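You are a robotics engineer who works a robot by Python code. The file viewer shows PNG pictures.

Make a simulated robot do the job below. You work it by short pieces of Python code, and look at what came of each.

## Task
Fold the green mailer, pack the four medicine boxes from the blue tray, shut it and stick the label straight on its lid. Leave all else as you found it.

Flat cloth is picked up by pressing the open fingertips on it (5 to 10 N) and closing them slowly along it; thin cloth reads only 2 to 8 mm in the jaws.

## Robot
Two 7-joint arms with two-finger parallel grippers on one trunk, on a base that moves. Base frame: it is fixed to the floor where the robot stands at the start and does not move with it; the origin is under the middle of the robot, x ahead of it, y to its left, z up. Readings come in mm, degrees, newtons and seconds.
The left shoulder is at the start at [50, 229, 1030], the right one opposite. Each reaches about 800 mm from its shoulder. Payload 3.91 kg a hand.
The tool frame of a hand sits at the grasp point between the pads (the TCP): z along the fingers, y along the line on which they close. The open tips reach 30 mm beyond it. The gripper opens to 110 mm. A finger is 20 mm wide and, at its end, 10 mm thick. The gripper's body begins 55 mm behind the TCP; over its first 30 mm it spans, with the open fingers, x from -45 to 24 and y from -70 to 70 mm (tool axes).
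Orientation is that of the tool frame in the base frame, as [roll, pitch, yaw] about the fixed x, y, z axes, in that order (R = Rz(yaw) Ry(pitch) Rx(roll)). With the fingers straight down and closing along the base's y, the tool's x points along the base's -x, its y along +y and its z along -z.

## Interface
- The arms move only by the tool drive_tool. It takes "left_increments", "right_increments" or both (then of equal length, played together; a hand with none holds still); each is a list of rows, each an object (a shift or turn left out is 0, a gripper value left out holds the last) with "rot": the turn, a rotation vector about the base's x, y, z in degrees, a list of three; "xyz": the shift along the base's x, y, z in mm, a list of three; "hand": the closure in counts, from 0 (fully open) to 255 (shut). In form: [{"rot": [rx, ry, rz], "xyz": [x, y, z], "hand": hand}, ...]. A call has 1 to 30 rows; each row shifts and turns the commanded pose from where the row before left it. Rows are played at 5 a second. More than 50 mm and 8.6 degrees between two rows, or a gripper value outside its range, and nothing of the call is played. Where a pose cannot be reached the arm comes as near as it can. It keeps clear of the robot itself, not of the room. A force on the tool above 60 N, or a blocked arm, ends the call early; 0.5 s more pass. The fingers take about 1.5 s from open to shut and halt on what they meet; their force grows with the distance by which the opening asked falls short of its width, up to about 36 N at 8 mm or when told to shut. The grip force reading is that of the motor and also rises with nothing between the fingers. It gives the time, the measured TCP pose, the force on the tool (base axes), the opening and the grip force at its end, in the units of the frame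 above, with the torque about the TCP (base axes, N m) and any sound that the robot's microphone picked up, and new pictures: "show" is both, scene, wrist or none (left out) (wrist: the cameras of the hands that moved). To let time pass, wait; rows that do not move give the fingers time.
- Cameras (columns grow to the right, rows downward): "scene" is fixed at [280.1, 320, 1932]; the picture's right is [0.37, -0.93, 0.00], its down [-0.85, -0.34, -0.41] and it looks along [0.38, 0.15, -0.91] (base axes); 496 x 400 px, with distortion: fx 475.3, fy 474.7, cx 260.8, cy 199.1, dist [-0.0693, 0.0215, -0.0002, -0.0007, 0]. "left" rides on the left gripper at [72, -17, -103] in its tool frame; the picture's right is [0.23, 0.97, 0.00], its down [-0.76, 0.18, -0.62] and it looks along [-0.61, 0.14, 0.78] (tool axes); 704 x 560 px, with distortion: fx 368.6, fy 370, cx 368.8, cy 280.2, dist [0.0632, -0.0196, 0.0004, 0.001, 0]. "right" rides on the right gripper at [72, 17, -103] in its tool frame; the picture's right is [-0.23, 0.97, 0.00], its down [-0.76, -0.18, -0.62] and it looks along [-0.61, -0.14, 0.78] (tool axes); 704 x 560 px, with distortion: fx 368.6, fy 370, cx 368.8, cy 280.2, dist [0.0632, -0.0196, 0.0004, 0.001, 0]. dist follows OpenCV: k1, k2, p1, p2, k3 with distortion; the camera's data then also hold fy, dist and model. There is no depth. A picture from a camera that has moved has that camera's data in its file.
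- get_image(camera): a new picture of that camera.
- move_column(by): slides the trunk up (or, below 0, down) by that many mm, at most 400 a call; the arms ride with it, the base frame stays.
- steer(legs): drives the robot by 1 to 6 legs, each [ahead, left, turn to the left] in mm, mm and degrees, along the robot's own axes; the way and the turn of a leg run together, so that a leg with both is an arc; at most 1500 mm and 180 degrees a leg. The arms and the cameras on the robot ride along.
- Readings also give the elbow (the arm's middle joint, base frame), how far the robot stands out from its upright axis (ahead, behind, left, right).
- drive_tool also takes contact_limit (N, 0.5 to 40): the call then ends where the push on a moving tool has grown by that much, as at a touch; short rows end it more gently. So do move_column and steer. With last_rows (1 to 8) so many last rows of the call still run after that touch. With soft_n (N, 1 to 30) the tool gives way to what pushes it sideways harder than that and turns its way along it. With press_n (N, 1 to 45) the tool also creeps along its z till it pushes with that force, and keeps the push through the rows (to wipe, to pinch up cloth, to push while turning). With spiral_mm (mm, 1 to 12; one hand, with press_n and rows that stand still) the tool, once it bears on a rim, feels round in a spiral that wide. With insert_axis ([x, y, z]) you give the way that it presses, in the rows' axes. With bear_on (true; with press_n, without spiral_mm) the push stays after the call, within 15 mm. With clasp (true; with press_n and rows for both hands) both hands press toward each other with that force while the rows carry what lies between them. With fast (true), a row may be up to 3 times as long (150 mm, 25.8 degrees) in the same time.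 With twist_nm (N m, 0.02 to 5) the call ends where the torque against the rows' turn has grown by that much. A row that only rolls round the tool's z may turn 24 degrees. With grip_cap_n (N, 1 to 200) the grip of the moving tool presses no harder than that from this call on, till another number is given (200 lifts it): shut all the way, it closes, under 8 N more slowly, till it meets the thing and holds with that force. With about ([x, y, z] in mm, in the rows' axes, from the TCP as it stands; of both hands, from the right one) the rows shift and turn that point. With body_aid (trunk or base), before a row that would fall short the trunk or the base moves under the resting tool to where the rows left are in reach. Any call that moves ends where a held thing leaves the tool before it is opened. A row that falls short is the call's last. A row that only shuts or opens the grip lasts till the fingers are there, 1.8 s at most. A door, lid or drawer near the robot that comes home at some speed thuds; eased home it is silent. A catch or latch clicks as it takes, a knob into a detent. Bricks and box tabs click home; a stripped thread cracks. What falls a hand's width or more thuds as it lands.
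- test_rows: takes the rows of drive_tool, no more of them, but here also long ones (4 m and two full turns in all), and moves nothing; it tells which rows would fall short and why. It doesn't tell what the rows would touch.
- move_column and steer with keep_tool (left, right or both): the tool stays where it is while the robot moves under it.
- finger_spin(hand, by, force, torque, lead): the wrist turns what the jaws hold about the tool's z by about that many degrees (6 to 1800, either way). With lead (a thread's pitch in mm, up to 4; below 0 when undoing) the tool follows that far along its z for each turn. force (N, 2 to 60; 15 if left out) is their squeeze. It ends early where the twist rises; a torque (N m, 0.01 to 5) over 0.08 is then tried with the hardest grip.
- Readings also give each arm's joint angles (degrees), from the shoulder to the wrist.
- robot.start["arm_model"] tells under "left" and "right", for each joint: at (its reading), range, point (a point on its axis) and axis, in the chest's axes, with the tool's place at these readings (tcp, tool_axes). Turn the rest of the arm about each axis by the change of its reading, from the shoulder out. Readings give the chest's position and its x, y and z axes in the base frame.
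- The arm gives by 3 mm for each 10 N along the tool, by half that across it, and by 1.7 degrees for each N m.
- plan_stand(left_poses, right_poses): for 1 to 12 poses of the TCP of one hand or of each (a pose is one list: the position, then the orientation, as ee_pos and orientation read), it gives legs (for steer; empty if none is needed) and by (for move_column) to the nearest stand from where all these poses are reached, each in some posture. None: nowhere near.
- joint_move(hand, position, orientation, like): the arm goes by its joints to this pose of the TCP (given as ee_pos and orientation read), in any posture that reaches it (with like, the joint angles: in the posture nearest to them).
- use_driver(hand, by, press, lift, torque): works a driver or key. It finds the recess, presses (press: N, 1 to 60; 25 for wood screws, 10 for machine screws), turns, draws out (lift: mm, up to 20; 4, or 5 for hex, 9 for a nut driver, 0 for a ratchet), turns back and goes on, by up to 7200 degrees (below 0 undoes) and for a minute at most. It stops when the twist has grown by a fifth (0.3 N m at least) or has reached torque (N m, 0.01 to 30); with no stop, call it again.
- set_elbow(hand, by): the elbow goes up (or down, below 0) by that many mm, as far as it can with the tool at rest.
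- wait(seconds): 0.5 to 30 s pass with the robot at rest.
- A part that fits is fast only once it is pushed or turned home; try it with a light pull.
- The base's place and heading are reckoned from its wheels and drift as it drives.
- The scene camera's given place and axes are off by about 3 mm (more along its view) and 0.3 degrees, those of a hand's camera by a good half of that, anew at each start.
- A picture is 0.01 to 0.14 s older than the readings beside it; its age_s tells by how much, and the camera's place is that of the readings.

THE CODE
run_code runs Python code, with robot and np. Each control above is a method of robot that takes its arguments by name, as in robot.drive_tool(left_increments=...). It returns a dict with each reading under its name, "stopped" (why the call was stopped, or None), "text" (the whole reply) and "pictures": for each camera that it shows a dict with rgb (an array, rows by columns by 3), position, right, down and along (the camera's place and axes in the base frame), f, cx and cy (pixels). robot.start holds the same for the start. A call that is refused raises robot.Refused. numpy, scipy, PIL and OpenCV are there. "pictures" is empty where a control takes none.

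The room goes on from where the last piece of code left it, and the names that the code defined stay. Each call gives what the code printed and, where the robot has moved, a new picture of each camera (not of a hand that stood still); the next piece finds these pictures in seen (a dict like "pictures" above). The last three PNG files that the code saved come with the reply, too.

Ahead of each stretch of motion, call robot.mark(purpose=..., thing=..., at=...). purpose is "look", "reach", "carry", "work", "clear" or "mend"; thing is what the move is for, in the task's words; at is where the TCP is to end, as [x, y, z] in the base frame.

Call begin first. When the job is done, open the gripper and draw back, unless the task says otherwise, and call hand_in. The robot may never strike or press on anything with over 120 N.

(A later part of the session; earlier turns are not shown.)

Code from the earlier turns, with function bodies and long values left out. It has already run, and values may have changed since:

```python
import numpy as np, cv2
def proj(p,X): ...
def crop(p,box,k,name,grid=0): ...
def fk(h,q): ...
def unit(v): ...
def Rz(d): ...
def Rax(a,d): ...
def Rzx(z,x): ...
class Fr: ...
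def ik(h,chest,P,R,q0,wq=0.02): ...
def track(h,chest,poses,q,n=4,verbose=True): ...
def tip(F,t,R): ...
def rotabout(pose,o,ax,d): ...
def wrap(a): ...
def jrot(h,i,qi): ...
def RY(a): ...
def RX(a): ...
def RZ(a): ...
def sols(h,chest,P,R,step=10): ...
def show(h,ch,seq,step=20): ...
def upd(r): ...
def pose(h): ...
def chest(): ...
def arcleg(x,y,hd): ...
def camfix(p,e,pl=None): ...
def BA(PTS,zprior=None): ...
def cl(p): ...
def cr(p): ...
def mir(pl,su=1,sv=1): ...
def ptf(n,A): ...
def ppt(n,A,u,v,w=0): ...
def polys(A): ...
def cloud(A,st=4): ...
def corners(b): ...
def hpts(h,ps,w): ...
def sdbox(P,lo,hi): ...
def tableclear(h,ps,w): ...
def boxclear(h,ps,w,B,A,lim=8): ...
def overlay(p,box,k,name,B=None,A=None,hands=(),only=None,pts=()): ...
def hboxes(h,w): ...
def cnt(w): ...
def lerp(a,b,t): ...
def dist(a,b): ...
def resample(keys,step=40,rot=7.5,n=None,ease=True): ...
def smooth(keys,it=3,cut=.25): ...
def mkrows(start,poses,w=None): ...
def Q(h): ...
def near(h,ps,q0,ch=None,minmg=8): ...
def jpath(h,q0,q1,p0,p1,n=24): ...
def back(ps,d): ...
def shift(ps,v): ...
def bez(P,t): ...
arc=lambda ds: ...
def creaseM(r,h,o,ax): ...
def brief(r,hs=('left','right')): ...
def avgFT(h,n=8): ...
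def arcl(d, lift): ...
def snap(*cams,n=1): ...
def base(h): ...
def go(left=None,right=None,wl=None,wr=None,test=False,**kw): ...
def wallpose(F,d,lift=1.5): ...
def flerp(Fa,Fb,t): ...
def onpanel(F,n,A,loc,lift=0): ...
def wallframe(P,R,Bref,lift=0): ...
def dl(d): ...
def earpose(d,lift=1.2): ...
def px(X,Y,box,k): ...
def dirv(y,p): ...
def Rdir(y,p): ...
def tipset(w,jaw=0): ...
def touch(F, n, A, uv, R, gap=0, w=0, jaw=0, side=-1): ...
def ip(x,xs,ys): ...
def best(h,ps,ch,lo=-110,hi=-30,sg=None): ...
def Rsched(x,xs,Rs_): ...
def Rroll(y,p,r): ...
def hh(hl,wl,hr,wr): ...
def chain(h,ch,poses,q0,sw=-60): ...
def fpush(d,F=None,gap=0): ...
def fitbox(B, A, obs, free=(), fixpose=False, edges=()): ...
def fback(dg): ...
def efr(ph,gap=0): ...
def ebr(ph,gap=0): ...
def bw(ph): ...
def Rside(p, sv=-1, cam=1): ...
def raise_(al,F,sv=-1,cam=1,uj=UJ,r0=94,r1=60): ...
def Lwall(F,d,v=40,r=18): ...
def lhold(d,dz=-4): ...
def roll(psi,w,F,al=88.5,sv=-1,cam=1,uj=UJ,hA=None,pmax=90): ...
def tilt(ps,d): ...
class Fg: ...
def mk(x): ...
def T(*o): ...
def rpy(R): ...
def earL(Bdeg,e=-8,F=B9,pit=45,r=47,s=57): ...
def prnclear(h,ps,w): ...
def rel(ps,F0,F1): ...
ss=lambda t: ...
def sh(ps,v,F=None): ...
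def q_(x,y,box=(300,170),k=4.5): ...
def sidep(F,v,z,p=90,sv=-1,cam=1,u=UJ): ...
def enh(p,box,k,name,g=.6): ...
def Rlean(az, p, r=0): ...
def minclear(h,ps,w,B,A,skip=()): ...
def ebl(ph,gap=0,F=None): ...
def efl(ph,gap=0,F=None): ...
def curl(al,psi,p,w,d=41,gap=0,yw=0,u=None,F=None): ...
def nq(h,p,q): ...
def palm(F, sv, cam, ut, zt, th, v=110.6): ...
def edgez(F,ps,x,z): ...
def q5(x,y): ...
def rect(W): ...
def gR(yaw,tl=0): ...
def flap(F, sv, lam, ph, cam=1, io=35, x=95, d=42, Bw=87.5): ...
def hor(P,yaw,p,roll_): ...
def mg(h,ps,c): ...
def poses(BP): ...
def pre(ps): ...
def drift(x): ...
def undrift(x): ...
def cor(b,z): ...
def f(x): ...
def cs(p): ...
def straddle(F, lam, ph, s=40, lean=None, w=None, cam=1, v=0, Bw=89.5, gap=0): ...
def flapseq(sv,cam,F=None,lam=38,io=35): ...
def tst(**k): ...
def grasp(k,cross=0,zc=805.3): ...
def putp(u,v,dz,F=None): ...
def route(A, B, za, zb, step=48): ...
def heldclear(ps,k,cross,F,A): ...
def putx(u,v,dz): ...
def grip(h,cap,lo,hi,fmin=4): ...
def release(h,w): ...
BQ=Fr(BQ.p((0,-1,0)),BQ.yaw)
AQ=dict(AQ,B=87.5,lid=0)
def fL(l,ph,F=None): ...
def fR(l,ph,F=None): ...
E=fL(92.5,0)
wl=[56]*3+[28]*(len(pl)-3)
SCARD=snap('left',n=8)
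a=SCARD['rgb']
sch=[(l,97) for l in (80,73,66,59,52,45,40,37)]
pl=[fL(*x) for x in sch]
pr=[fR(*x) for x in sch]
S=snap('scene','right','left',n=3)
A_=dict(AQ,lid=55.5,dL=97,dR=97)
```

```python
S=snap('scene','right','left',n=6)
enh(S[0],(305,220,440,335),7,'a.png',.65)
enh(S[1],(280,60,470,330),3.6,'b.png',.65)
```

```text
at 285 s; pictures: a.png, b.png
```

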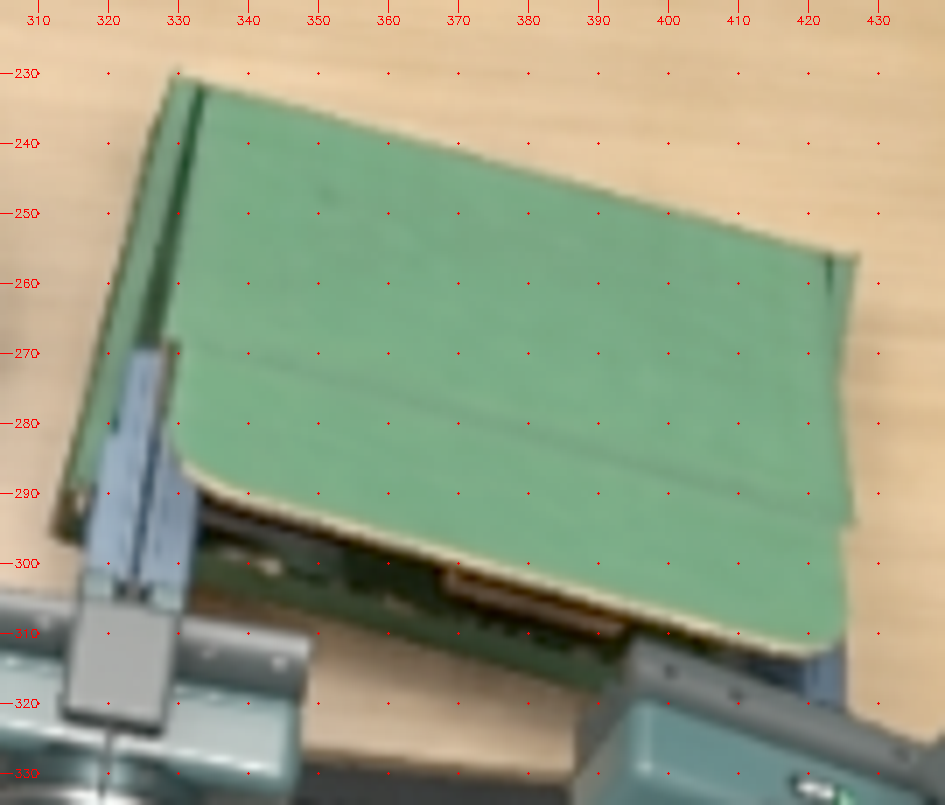

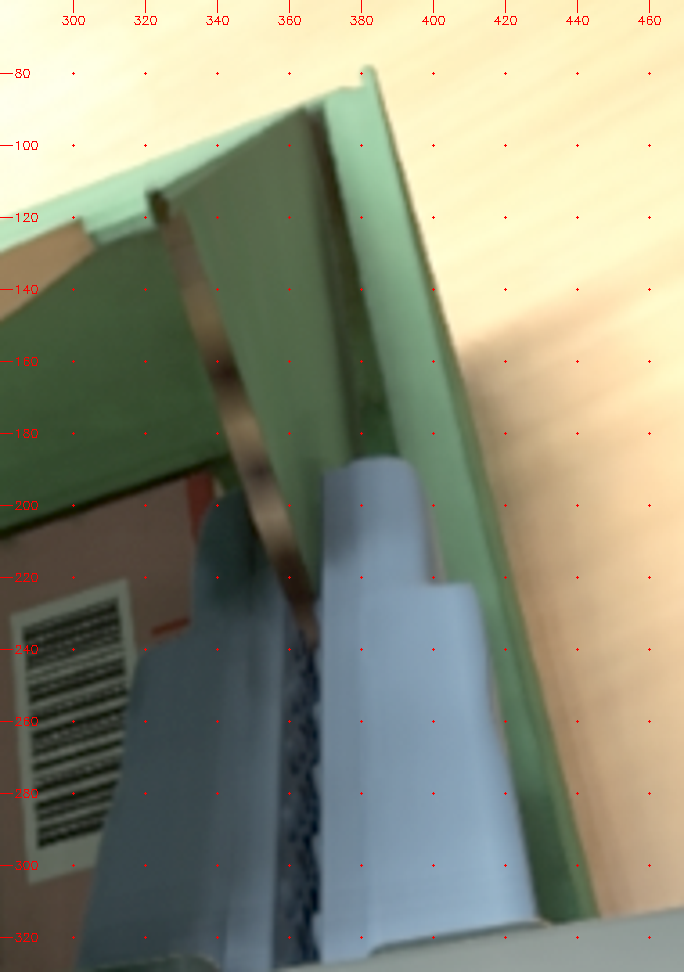

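```python
ps_,pr_,pl_=S
obs=[(ps_,'oL',76,187,(329,229.7),-1.3),(ps_,'oR',76,-187,(427.3,255.7),-1.3),(ps_,'oL',-76,114,(311.8,296),-1.3),(ps_,'lid',290.5,105,(328.3,268.3)),(ps_,'lid',290.5,-105,(427,294.7)),(pr_,'oR',76,-187,(383,78),-1.3),(pr_,'lid',290.5,-105,(321,113),-1.3)]
eds=[(ps_,'tuck',(356,80),(356,-80),(350,293.7)),(ps_,'tuck',(356,80),(356,-80),(400,307)),(ps_,'F',(-145.5,100),(-145.5,-100),(343,300.3)),(ps_,'F',(-145.5,100),(-145.5,-100),(361,305.5)),(ps_,'F',(-74,100),(-74,-100),(350,308),-1.3),(ps_,'F',(-74,100),(-74,-100),(385,317.5),-1.3),(ps_,'B',(146.5,100),(146.5,-100),(380,243.7),-1.3),(ps_,'B',(146.5,100),(146.5,-100),(410,252),-1.3),(pl_,'F',(-145.5,100),(-145.5,-100),(100,146),-1.3),(pl_,'F',(-145.5,100),(-145.5,-100),(440,236),-1.3),(pr_,'B',(146.5,100),(146.5,-100),(340,96),-1.3)]
BR,AR=fitbox(BQ,dict(AQ,lid=52,B=91,dL=97,dR=97),obs,free=('B','F','lid'),edges=eds);print('lambda',180-AR['B']-AR['lid'])
overlay(ps_,(305,220,440,335),7,'a.png',BR,AR)
BW=AR['B']
for c2 in (1,-1):
    st0,w0,g0=straddle(BR,37,0,s=44,lean=0,w=60,cam=c2,Bw=BW,gap=14);st1,w1,_=straddle(BR,37,74,s=40,cam=c2,Bw=BW)
    print(BR.inv(st0[0]).round(0),BR.inv(st1[0]).round(0),w1)
    R0=pose('right');wd=back(R0,50)
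    keys=[R0,wd,(BR.p((-170,-125,200)),lerp(R0,st0,.25)[1]),(BR.p((-110,-70,270)),lerp(R0,st0,.75)[1]),shift(st0,(0,0,25)),st0]
    tr=resample(smooth(keys,2),step=40,rot=8)
    print(c2,len(tr),[minclear('right',p,20 if i<5 else 60,BR,AR)[0] for i,p in enumerate(tr)],[hh(pose('left'),2,p,60) for p in tr])
    print(tst(right=tr+[st1]+[straddle(BR,l,p_,cam=c2,Bw=BW)[0] for l,p_ in ((25,100),(15,98))]))
    q=np.array(Q('right'))
    for p in tr[::3]+[st0]: q,m=nq('right',p,q);print('   ',q.round(0),m)
```

```text
shift [ 6.67 -2.04] yaw -0.95 {'B': 90.1, 'F': 84.5, 'lid': 53.7} res [ 3.  -0.3  1.  -0.1  1.4  1.4  0.9 -1.   0.7  0.  -1.7  0.5  0.1  0.1  0.2 -0.6 -0.1  0.   0.3 -0.1  0.7  0.8  0.4 -0.5 -0.9]
lambda 36.207620694310094
[-31.  -0. 229.] [-41.   0. 169.] 60.466869685002536
1 17 [9, 32, 37, 38, 40, 44, 37, 32, 30, 30, 33, 40, 38, 33, 28, 28, 16] [77, 84, 102, 112, 116, 117, 118, 119, 119, 121, 122, 122, 121, 117, 109, 100, 85]
right hand would fall short: row 4, 5, 6 (row 4: joint 4 at its end (1 is at the shoulder); short by 21.0 mm and 6.0 degrees; another posture of the arm reaches the last pose; with body_aid the robot looks for a place from which the rows are in reach)
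    [ 117.   19. -143.  130.   15.  -73.  -37.] 
    [ 117.   19. -143.  130.   15.  -73.  -37.] NONE
    [ 117.   19. -143.  130.   15.  -73.  -37.] NONE
    [ 116.   46.  -97.  125.   91.  -68. -158.] 
    [ 134.   26. -120.  104.  122.  -62.  166.] 
    [ 124.    4. -119.   72.  131.  -79.  139.] 
    [ 122.    3. -120.   71.  130.  -78.  138.] 
[-31.  -0. 229.] [-41.   0. 169.] 60.466869685002536
-1 16 [9, 30, 32, 30, 31, 18, 17, 18, 23, 30, 39, 39, 34, 28, 28, 16] [77, 80, 94, 111, 122, 128, 135, 140, 142, 144, 144, 140, 129, 113, 100, 85]
every row is in reach
    [ 117.   19. -143.  130.   15.  -73.  -37.] 
    [ 117.   19. -143.  130.   15.  -73.  -37.] NONE
    [ 137.   27. -122.  135.   77.  -73.  -36.] 
    [ 137.   22. -118.  116.  102.  -73.  -41.] 
    [ 132.   14. -118.   93.  120.  -77.  -42.] 
    [ 122.    3. -120.   71.  130.  -78.  -42.] 
    [ 122.    3. -120.   71.  130.  -78.  -42.]
at 285 s; pictures: scene, a.png
```

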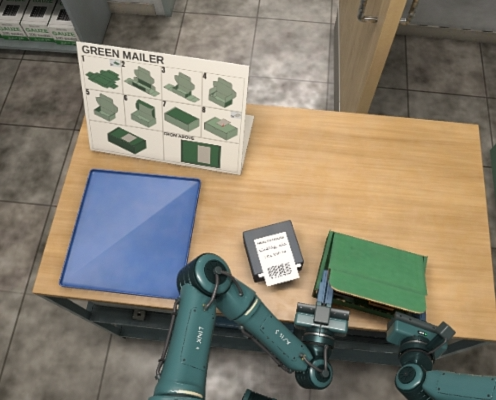

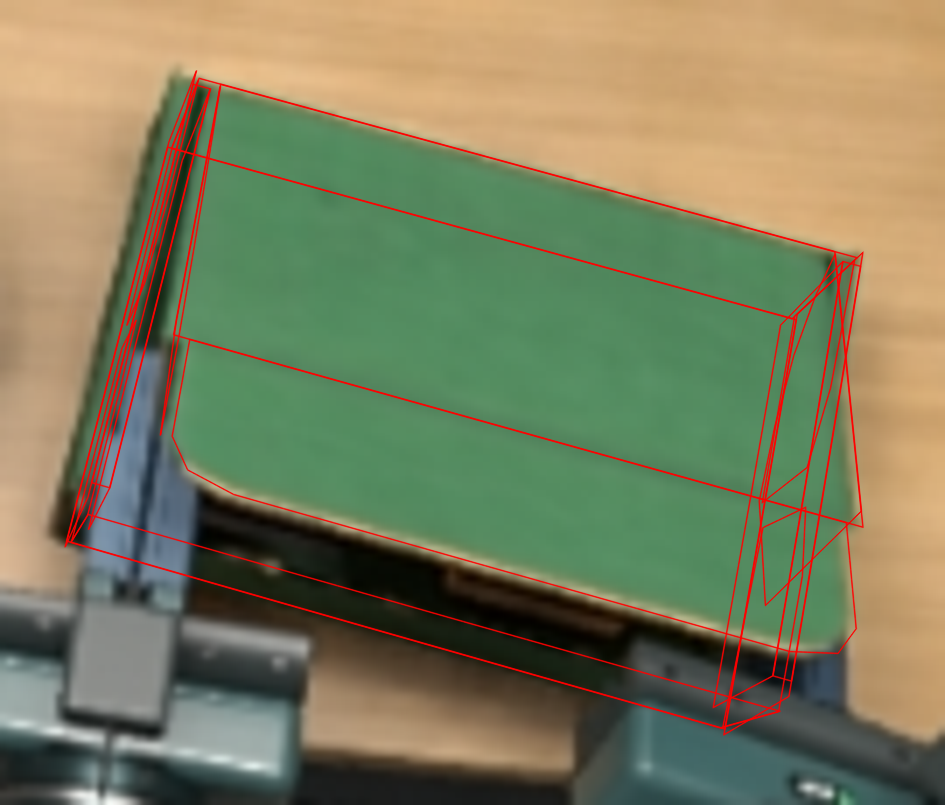

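```python
BR=Fr(BR.p((0,2.5,0)),BR.yaw+.4)
def sd(l,p_,**k): return straddle(BR,l,p_,cam=-1,Bw=90.3,**k)
st0=sd(36.3,0,s=44,lean=0,w=60,gap=14)[0]
R0=pose('right');wd=back(R0,50)
keys=[R0,wd,(BR.p((-170,-125,200)),lerp(R0,st0,.25)[1]),(BR.p((-110,-70,270)),lerp(R0,st0,.75)[1]),shift(st0,(0,0,25)),st0]
tr=resample(smooth(keys,2),step=40,rot=8)
fd=[sd(36.3,p_,s=42,lean=0,w=60)[0] for p_ in (5,22,40,56,68)]+[sd(36.3,76,s=40,lean=1,w=60)[0]]
print([BR.inv(p[0]).round(0) for p in fd],sd(36.3,76,s=40,lean=1,w=60)[2])
pr=tr+fd;wr=[16]*4+[60]*(len(pr)-4)
if go(right=pr,wr=wr,test=True):
    robot.mark(purpose='work',thing='green mailer: fold the tuck flap down',at=[float(x) for x in pr[-1][0]])
    release('right',16)
    r=go(right=pr,wr=wr);print(r['left_wrist_force'],r['left_ee_pos'])
S=snap('scene','right','left',n=3);A_=dict(AR,tuck=76)
overlay(S[0],(280,180,496,365),4.5,'a.png',BR,A_)
overlay(S[1],(0,0,704,400),1.4,'b.png',BR,A_);overlay(S[2],(0,0,704,400),1.4,'c.png',BR,A_)
```

```text
[array([-42.,  -0., 212.]), array([-47.,   0., 201.]), array([-49.,  -0., 188.]), array([-48.,   0., 178.]), array([-46.,  -0., 170.]), array([-42.,  -0., 167.])] 0.5366942070671846
22 rows; every row is in reach
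open 286.2 15.8
t 291.1 stopped: None
  right [600.7, 192.3, 970.5] [-179.5, 0.4, -84.4] F [-1.8, 0.5, 5.8] meanF None T [-0.03, 0.24, -0.01] w 59.6 g 0.9 q [106.6, 9.5, -104.5, 78.7, -71.7, 81.7, 148.9]
   right off target [-1.2 -0.   3.2] 0.6 deg
[1.6, -1.1, 0.4] [574.1, 284.3, 899.5]
at 291 s; pictures: scene, right, a.png, b.png, c.png
```

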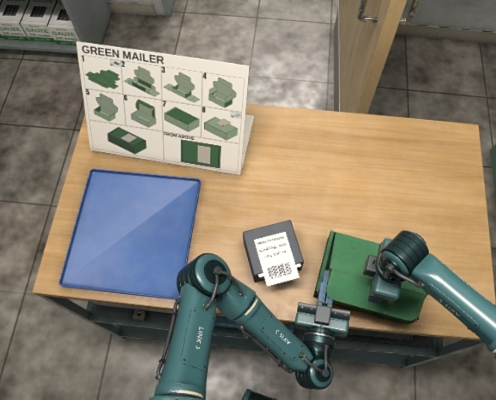

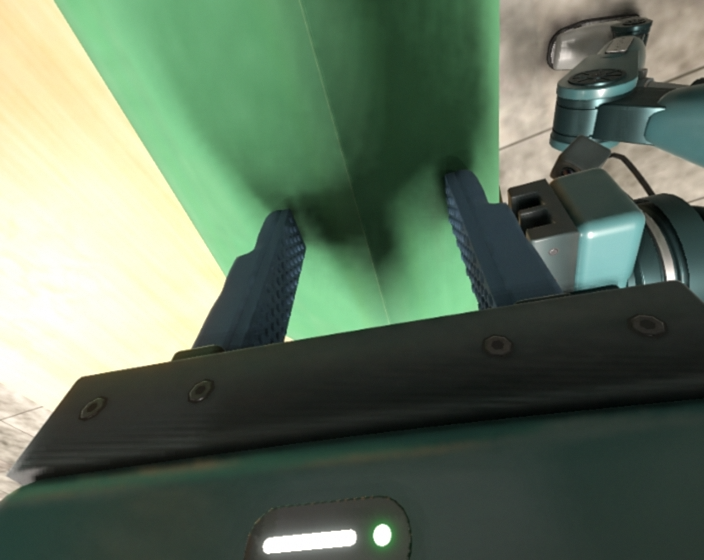

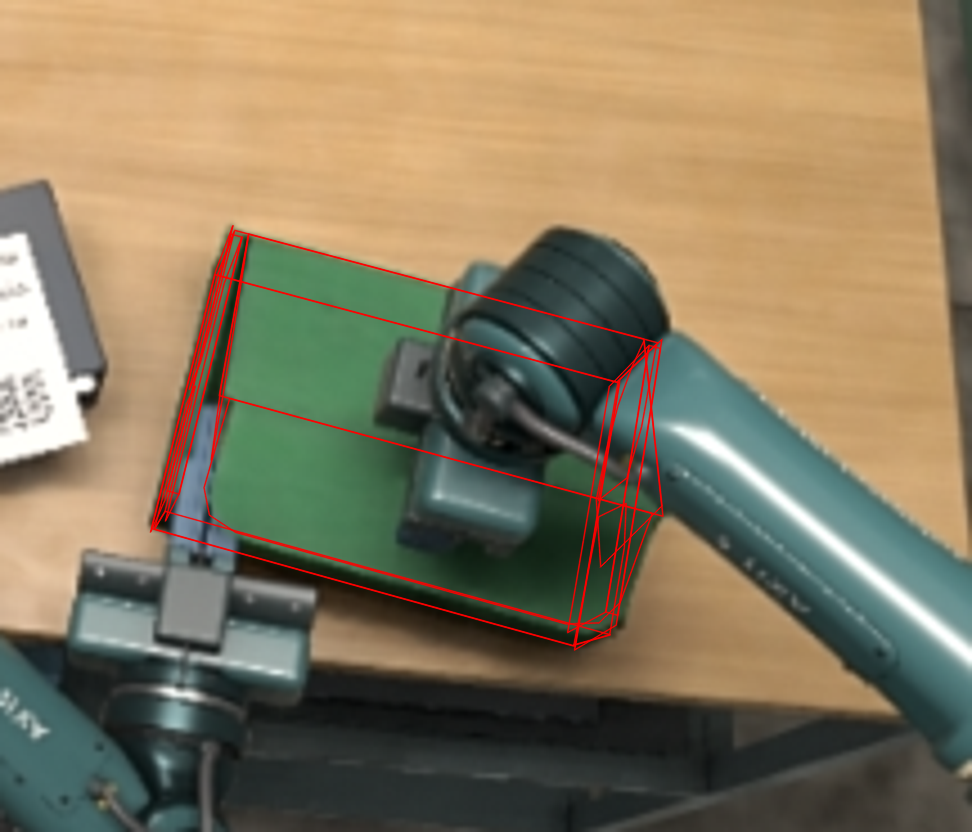

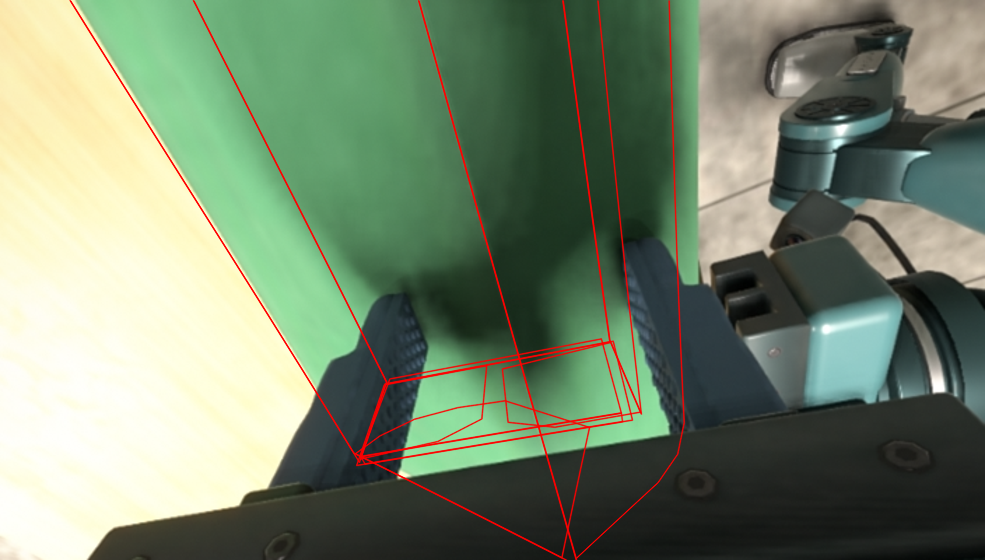

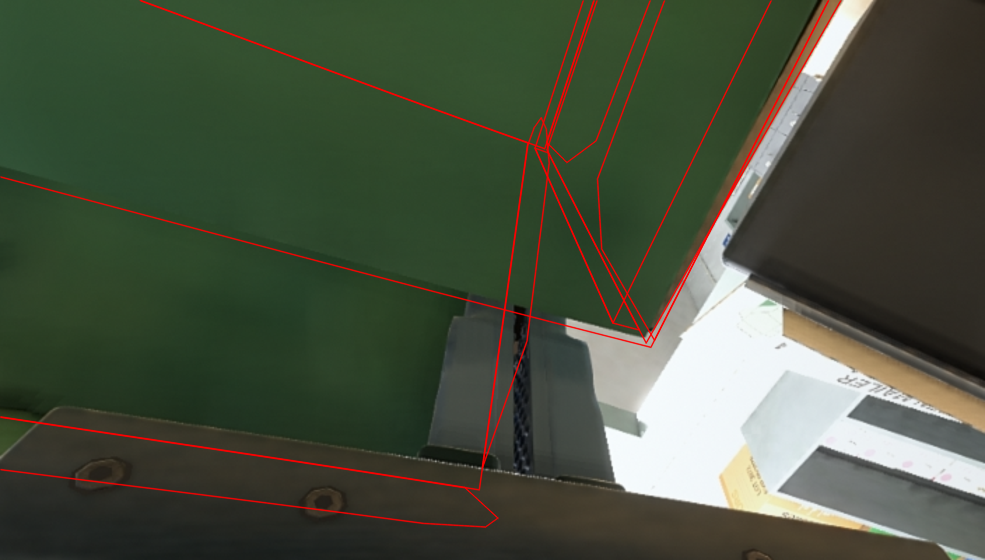

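```python
ps_,pr_,pl_=S
def edge_row(p,y,x0,x1):
    a=p['rgb'].astype(float);g=(a[y-1:y+2,x0:x1,1]-a[y-1:y+2,x0:x1,0]).mean(0);d=np.abs(np.diff(g));i=d.argmax();w=d[max(i-1,0):i+2];return (x0+max(i-1,0)+(w*np.arange(len(w))).sum()/w.sum()+.5,y)
E1=[edge_row(pr_,y,480,520) for y in (10,100,180)];E2=[edge_row(pr_,y,x-14,x+14) for y,x in ((20,67),(140,142),(250,211))];print(E1,E2)
eds=[(pr_,'tuck',(356,80),(356,-80),e,-1.3) for e in E1]+[(pr_,'B',(146.5,100),(146.5,-100),e,-1.3) for e in E2]+[(pr_,'lid',(290.5,100),(290.5,-100),e,-1.3) for e in ((302,10),(350,182),(385,315))]+[(pl_,'F',(-145.5,100),(-145.5,-100),(100,145),-1.3),(pl_,'F',(-145.5,100),(-145.5,-100),(440,235),-1.3)]
obs=[(ps_,'lid',290.5,105,(328.6,268.3))]
B_,A_=fitbox(BR,dict(AR,tuck=70),obs,free=('F','lid','tuck'),edges=eds);print('lambda',180-A_['B']-A_['lid'])
p=pose('right');print(B_.inv(p[0]))
for n in ('lid','tuck'):
    Rl,_=ptf(n,A_);pl0=ppt(n,A_,300,0,-1.3);T_=np.array([B_.inv(x) for x in tipset(59.6)@p[1].T+p[0]]);print(n,'gap',-((T_-pl0)@Rl[:,2]).max().round(1))
```

```text
[(np.float64(498.59375), 10), (np.float64(498.53846153846155), 100), (np.float64(498.51149425287355), 180)] [(np.float64(65.62121212121212), 20), (np.float64(140.5514705882353), 140), (np.float64(208.73076923076923), 250)]
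shift [-2.5  -1.62] yaw -0.34 {'F': 90.4, 'lid': 52.7, 'tuck': 72.6} res [ 0.2 -0.9 -0.3  0.1  0.2 -0.3  0.1  0.3 -0.1  0.7 -1.   0.1 -0.1]
lambda 37.15489218294605
[-40.97   1.46 170.1 ]
lid gap -39.5
tuck gap -38.8
at 291 s; pictures: none, as the robot has not moved
```

```python
BS_=flerp(BR,B_,.5)
def sd(l,p_,**k): return straddle(BS_,l,p_,cam=-1,Bw=90.3,**k)
a1=[sd(36,p_,s=40) for p_ in (82,86)]
a2=[sd(l,p_,s=s_) for l,p_,s_ in ((35.5,92,39.5),(34.5,100,39),(33,107,38.5),(31.5,112,38))]
print([(BS_.inv(x[0][0]).round(0),round(x[1],1)) for x in a1+a2])
robot.mark(purpose='work',thing='green mailer: bend the tuck flap in above the front wall',at=[float(x) for x in a2[-1][0][0]])
r=go(right=[x[0] for x in a1],wr=[x[1] for x in a1])
L0=base('left');Lw=[sh(L0,(-d,dv,dz),BS_) for d,dv,dz in ((12,0,-2),(38,1,-4),(62,8,-4),(72,16,-4))]
release('left',14)
r=go(left=Lw,wl=14,right=[a1[-1][0]]*3+[x[0] for x in a2]+[a2[-1][0]],wr=[a1[-1][1]]*3+[x[1] for x in a2]+[a2[-1][1]])
S=snap('scene','right','left',n=3);A_=dict(AR,lid=58.2,tuck=110,B=90.3)
overlay(S[0],(280,180,496,365),4.5,'a.png',BS_,A_)
overlay(S[1],(0,0,704,400),1.4,'b.png',BS_,A_);overlay(S[2],(0,0,704,400),1.4,'c.png',BS_,A_)
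```

```text
[(array([-43.,   0., 165.]), np.float64(57.8)), (array([-44.,  -0., 164.]), np.float64(56.4)), (array([-44.,  -0., 162.]), np.float64(53.4)), (array([-46.,  -0., 158.]), np.float64(49.5)), (array([-48.,   0., 153.]), np.float64(45.8)), (array([-49.,   0., 149.]), np.float64(43.0))]
t 292.0 stopped: None
  right [598.3, 191.5, 967.5] [-173.3, 0.1, -84.5] F [-0.7, 1.1, 5.8] meanF None T [0.04, 0.11, -0.02] w 56.9 g 0.5 q [108.7, 11.1, -106.9, 85.4, -76.3, 76.0, 154.1]
   right off target [-1.1  0.1  3.2] 0.3 deg
open 292.6 13.8
t 294.7 stopped: None
  left [500.4, 295.6, 894.7] [-108.8, 84.1, -98.5] F [0.2, -0.7, 0.1] meanF None T [0.02, -0.02, 0.0] w 13.7 g 0.0 q [48.8, 29.0, -102.9, 127.9, -45.8, -115.3, 98.0]
  right [592.0, 190.3, 951.0] [-155.6, 0.2, -84.5] F [-2.1, 0.4, 1.7] meanF None T [-0.02, 0.09, 0.0] w 43.0 g 0.0 q [107.5, 15.4, -107.2, 101.5, -100.4, 69.8, 172.3]
   left off target [ 0.2  0.3 -0.6] 0.2 deg
   right off target [-1.7 -0.5  1.1] 0.2 deg
at 295 s; pictures: scene, right, left, a.png, b.png, c.png
```

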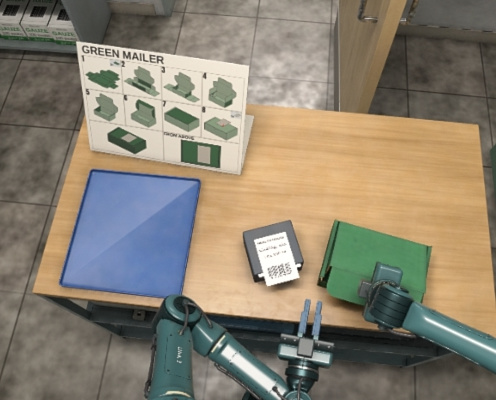

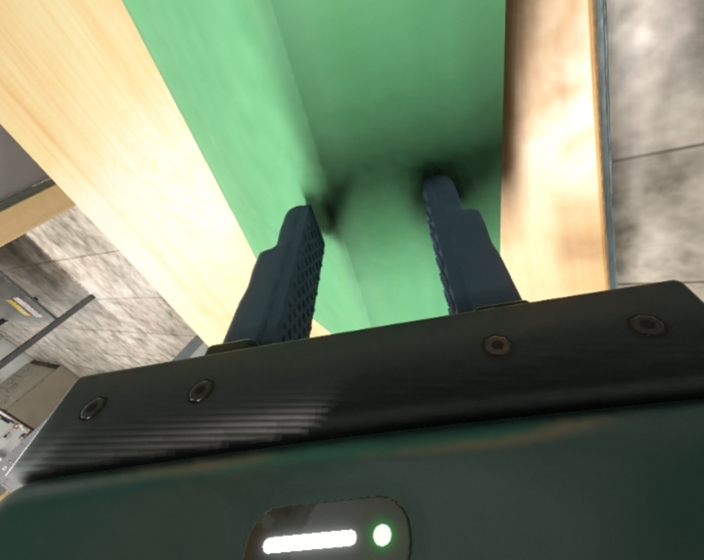

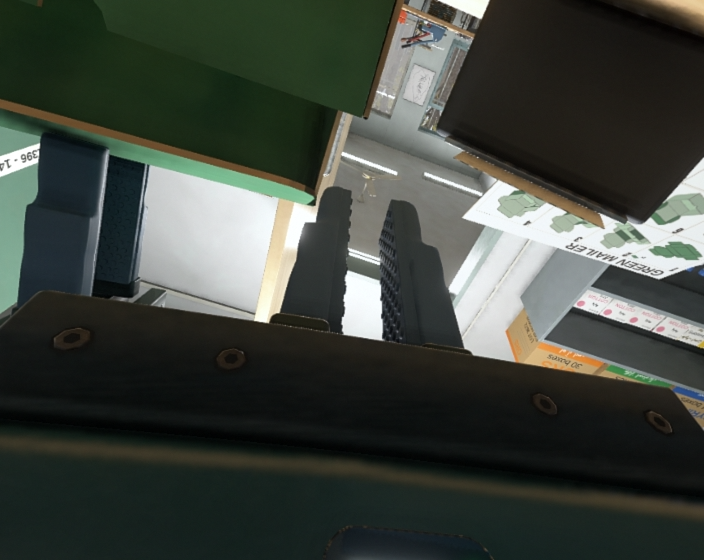

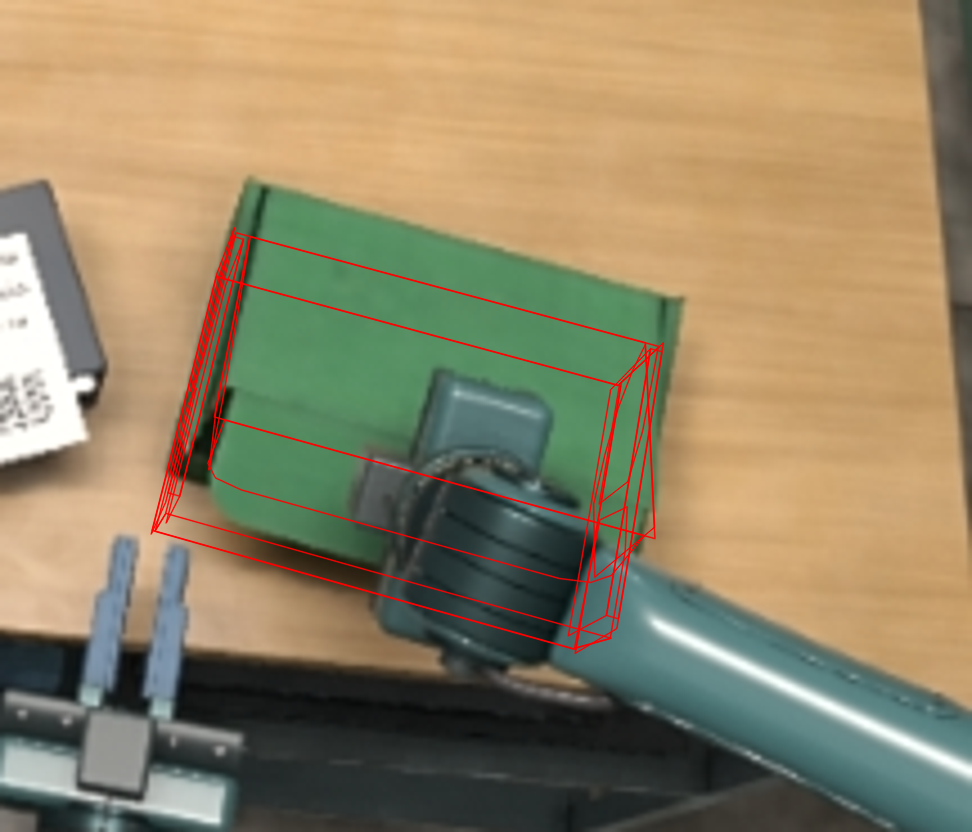

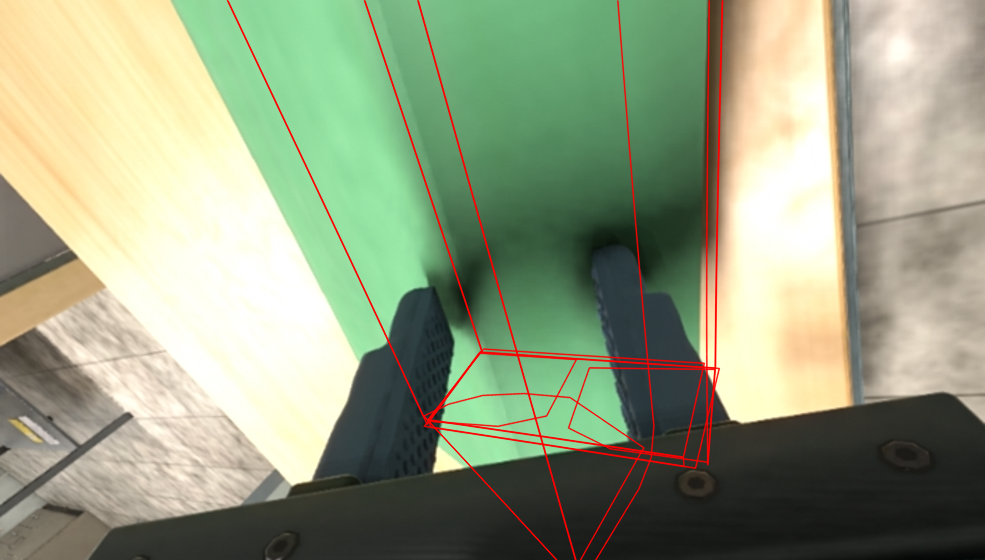

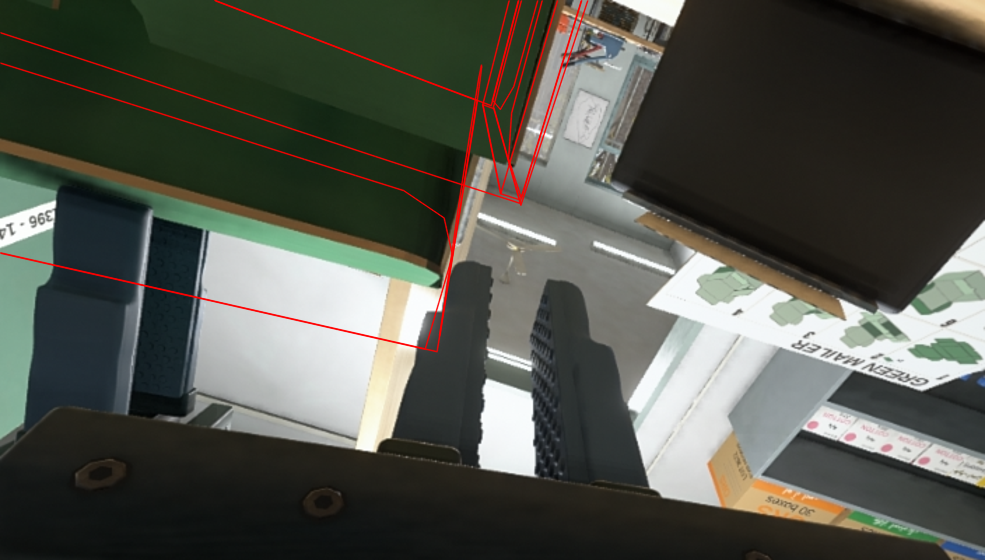

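```python
S=snap('scene','right','left',n=6);ps_,pr_,pl_=S
enh(ps_,(305,210,440,325),7,'a.png',.65);enh(pl_,(240,0,440,230),4.3,'b.png',.55)
E1=[edge_row(pr_,y,485,520) for y in (10,100,180)];E2=[edge_row(pr_,y,x-14,x+14) for y,x in ((20,133),(140,193),(220,234))];print(E1,E2)
enh(pr_,(240,0,420,340),2.8,'c.png',1.5)
```

```text
[(np.float64(504.6741935483871), 10), (np.float64(502.60743801652893), 100), (np.float64(500.60434782608695), 180)] [(np.float64(132.48181818181817), 20), (np.float64(194.60294117647058), 140), (np.float64(236.50666666666666), 220)]
at 295 s; pictures: a.png, b.png, c.png
```

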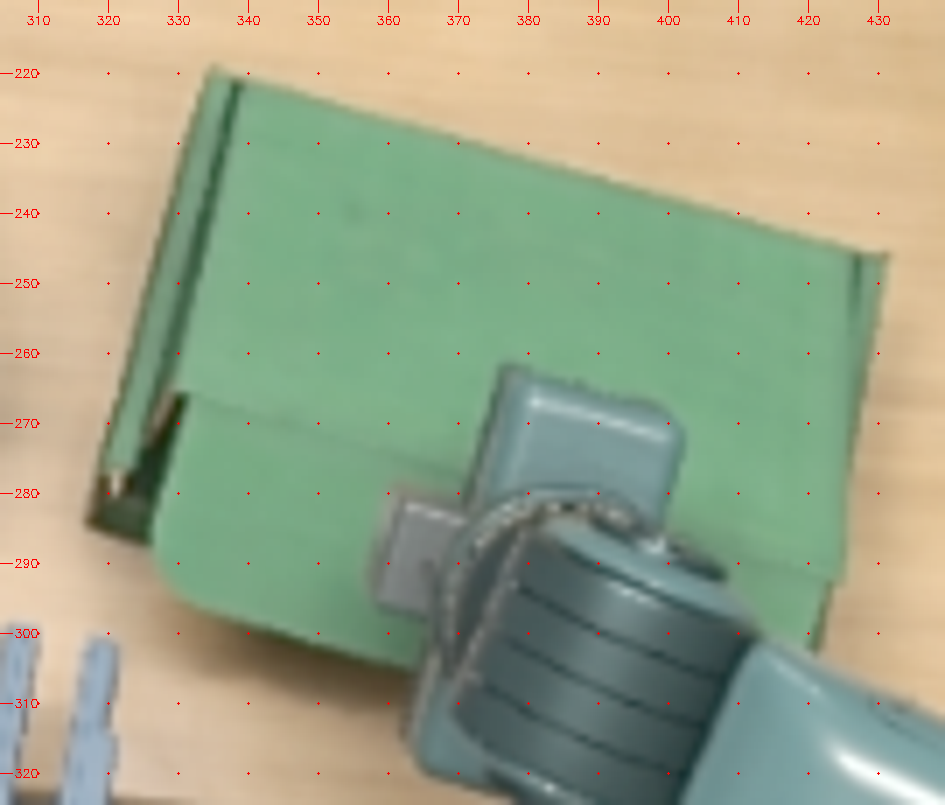

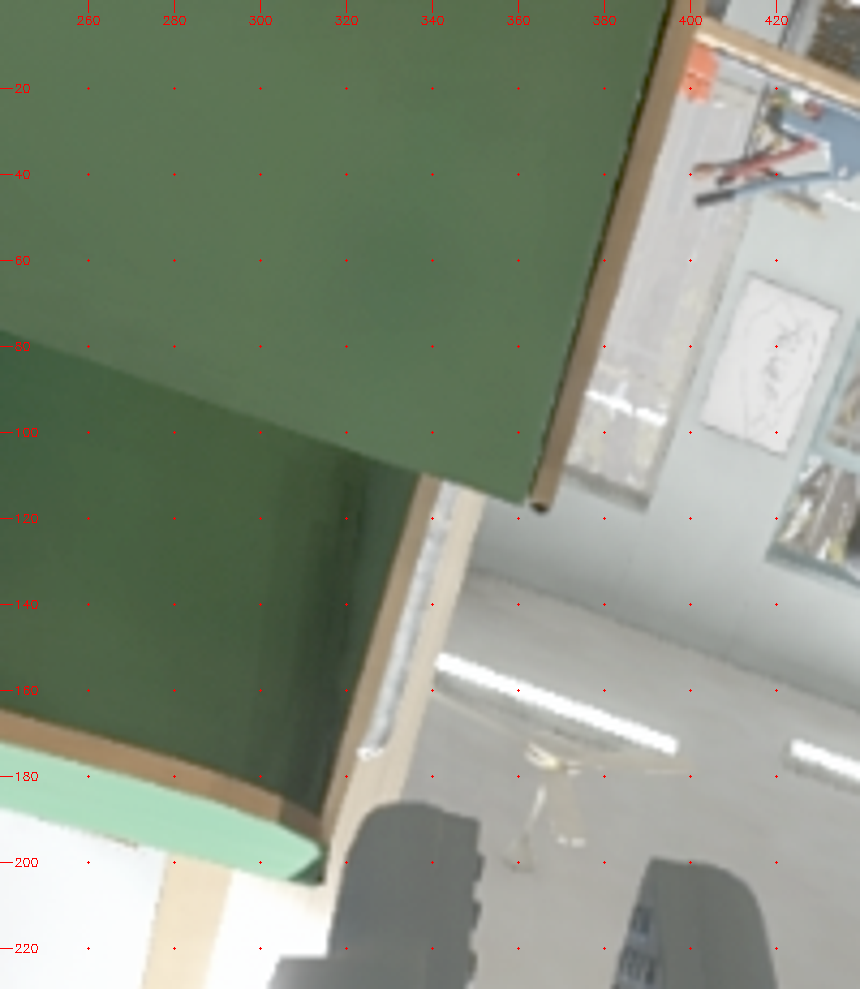

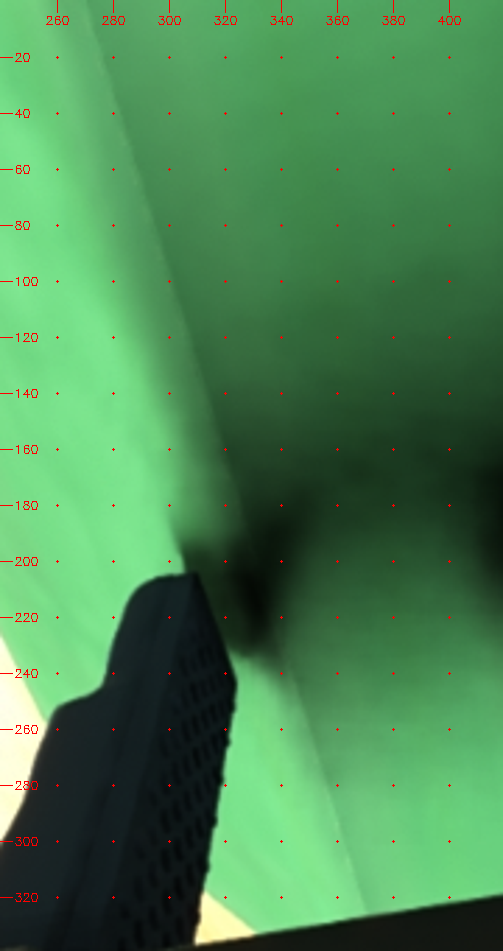

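```python
obs=[(ps_,'oL',76,187,(334.3,219),-1.3),(ps_,'oR',76,-187,(431.7,245.7),-1.3),(ps_,'oL',-76,114,(316.3,284.5),-1.3),(ps_,'lid',290.5,105,(329.3,265.7)),(ps_,'lid',290.5,-105,(425.3,292.3)),(pl_,'oL',-76,187,(367.5,117.5),-1.3),(pl_,'F',-145.5,112.5,(361.5,116.5),-1.3),(pl_,'lid',290.5,105,(314.5,205),-1.3)]
eds=[(pr_,'tuck',(356,80),(356,-80),e,-1.3) for e in E1]+[(pr_,'B',(146.5,100),(146.5,-100),e,-1.3) for e in E2]+[(pr_,'lid',(290.5,100),(290.5,-100),e,-1.3) for e in ((274,10),(312,130),(366,310))]
eds+=[(pl_,'F',(-145.5,100),(-145.5,-100),(240,76.5),-1.3),(pl_,'tuck',(356,80),(356,-80),(240,168.5)),(pl_,'oL',(-76,114),(-76,187),(401,0),-1.3),(ps_,'tuck',(356,80),(356,-80),(350,301.5))]
BU,AU=fitbox(Fr(BS_.p((27,0,0)),BS_.yaw),dict(AR,tuck=70,lid=62,dL=89,dR=89),obs,free=('B','F','lid','tuck'),edges=eds);print('lambda',180-AU['B']-AU['lid'])
def jawrel(F,A,p,w):
    for n,j,org in (('lid',None,146.5),('tuck',None,290.5)):
        Rl,t=ptf(n,A);T_=np.array([F.inv(x) for x in tipset(w)@p[1].T+p[0]]);loc=(T_-t)@Rl
        k=np.argsort(T_[:,0]);sel=loc[k[6:]] if n=='lid' else loc[k[:6]];i=sel[:,2].argmax();print(n,'at',round(sel[i,0]-org,1),'gap',round(-sel[i,2],1))
jawrel(BU,AU,pose('right'),43);print('tuck tip',ppt('tuck',AU,356,0,0).round(1),'front top',ppt('F',AU,-145.5,0,1.3).round(1),BU.inv(pose('left')[0]).round(1))
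overlay(ps_,(305,210,440,325),7,'a.png',BU,AU);overlay(pl_,(0,0,704,400),1.4,'c.png',BU,AU)
```

```text
shift [ 7.04 -2.7 ] yaw -1.18 {'B': 94.4, 'F': 87.6, 'lid': 61.6, 'tuck': 57.9} res [ 1.8 -2.4 -0.6 -1.9  0.3 -0.9 -0.3 -0.9 -0.9  0.7 -2.9  3.4 -0.9  0.6  1.7  3.1 -2.4 -1.9 -1.8  1.9  1.9  2.3  0.9  2.1  1.3 -0.3 -2.8  0.1  0.3]
lambda 23.949317508260755
lid at 135.1 gap 2.8
tuck at 33.9 gap 0.2
tuck tip [-117.6    0.    95.5] front top [-75.7   0.   72.8] [-168.6  112.4   94.3]
at 295 s; pictures: a.png, c.png
```

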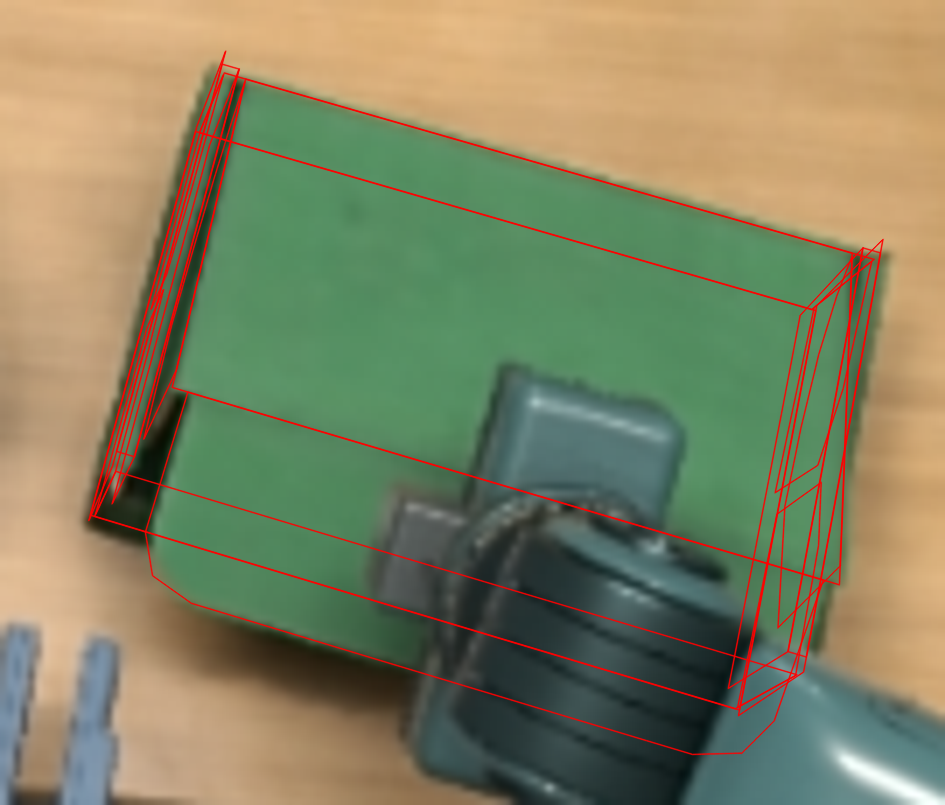

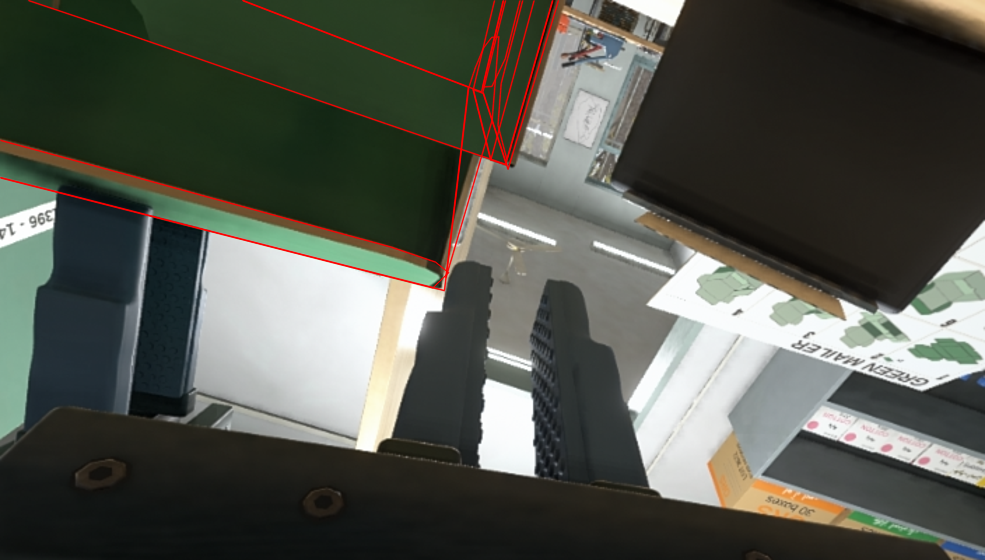

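```python
BU=Fr(BU.p((-1.5,1,0)),BU.yaw+.3);AU=dict(AU,B=93,lid=63,tuck=58)
print(proj(pl_,BU.p((-76,115.3,74.3))),proj(pl_,BU.p((-76,115.3,30))))
def holdp(dz=0,dv=0):
    R=Rlean(180-18,22);low=(tipset(0)@R.T);c=low[np.argsort(low[:,2])[:4]].mean(0)
    return BU.pose(np.array([-30,114.5+dv,75.6+dz])-c,R)
H0=holdp(0);L0=base('left')
keys=[L0,(BU.p((-120,135,122)),lerp(L0,H0,.8)[1]),holdp(16,3),holdp(3,0)]
pl=resample(smooth(keys,2),step=30,rot=6)+[holdp(-2),holdp(-7),holdp(-7)]
print(len(pl),[minclear('left',p,0,BU,AU) for p in pl],[round(prnclear('left',p,0)) for p in pl],[round(tableclear('left',p,0)) for p in pl],hh(H0,0,pose('right'),43))
if min(prnclear('left',p,0) for p in pl)>12 and go(left=pl,wl=0,test=True):
    robot.mark(purpose='mend',thing='green mailer: hold it down by the left wall',at=[float(x) for x in H0[0]])
    r=go(left=pl,wl=0);print(r['right_wrist_force'],BU.inv(pose('left')[0])-BU.inv(H0[0]))
    S=snap('scene','right','left',n=3)
    overlay(S[0],(305,210,440,325),7,'a.png',BU,AU);enh(S[2],(200,60,520,340),3,'c.png',.6)
```

```text
[366.14 122.57] [399.52  13.57]
11 [(23, 'f-/tuck'), (18, 'f-/tuck'), (16, 'f-/tuck'), (14, 'f-/tuck'), (15, 'f-/tuck'), (6, 'f-/dL'), (1, 'f-/dL'), (-1, 'f-/dL'), (-2, 'f-/dL'), (-4, 'f-/sL'), (-4, 'f-/sL')] [64, 55, 47, 38, 29, 27, 26, 19, 14, 10, 10] [84, 88, 84, 79, 73, 61, 54, 43, 38, 33, 33] 62
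at 295 s; pictures: none, as the robot has not moved
```

```python
print(prnclear('left',H0,0))
if go(left=pl,wl=0,test=True):
    robot.mark(purpose='mend',thing='green mailer: hold it down by the left wall',at=[float(x) for x in H0[0]])
    r=go(left=pl,wl=0);print(r['right_wrist_force'],BU.inv(pose('left')[0])-BU.inv(H0[0]))
    S=snap('scene','right','left',n=3)
    overlay(S[0],(285,210,440,335),6,'a.png',BU,AU);enh(S[2],(200,60,520,340),3,'c.png',.6)
```

```text
16.194852747214433
11 rows; every row is in reach
t 296.9 stopped: None
  left [612.6, 314.5, 894.1] [179.9, 68.7, 166.5] F [-2.4, 3.4, 8.2] meanF None T [0.0, -0.18, 0.02] w 0.0 g 27.9 q [58.4, 49.0, -86.7, 124.5, -7.4, -64.0, 85.2]
   left off target [-0.2  0.2  4.6] 0.7 deg
[-0.2, -0.5, 0.8] [-0.22  0.19 -2.41]
at 297 s; pictures: scene, left, a.png, c.png
```

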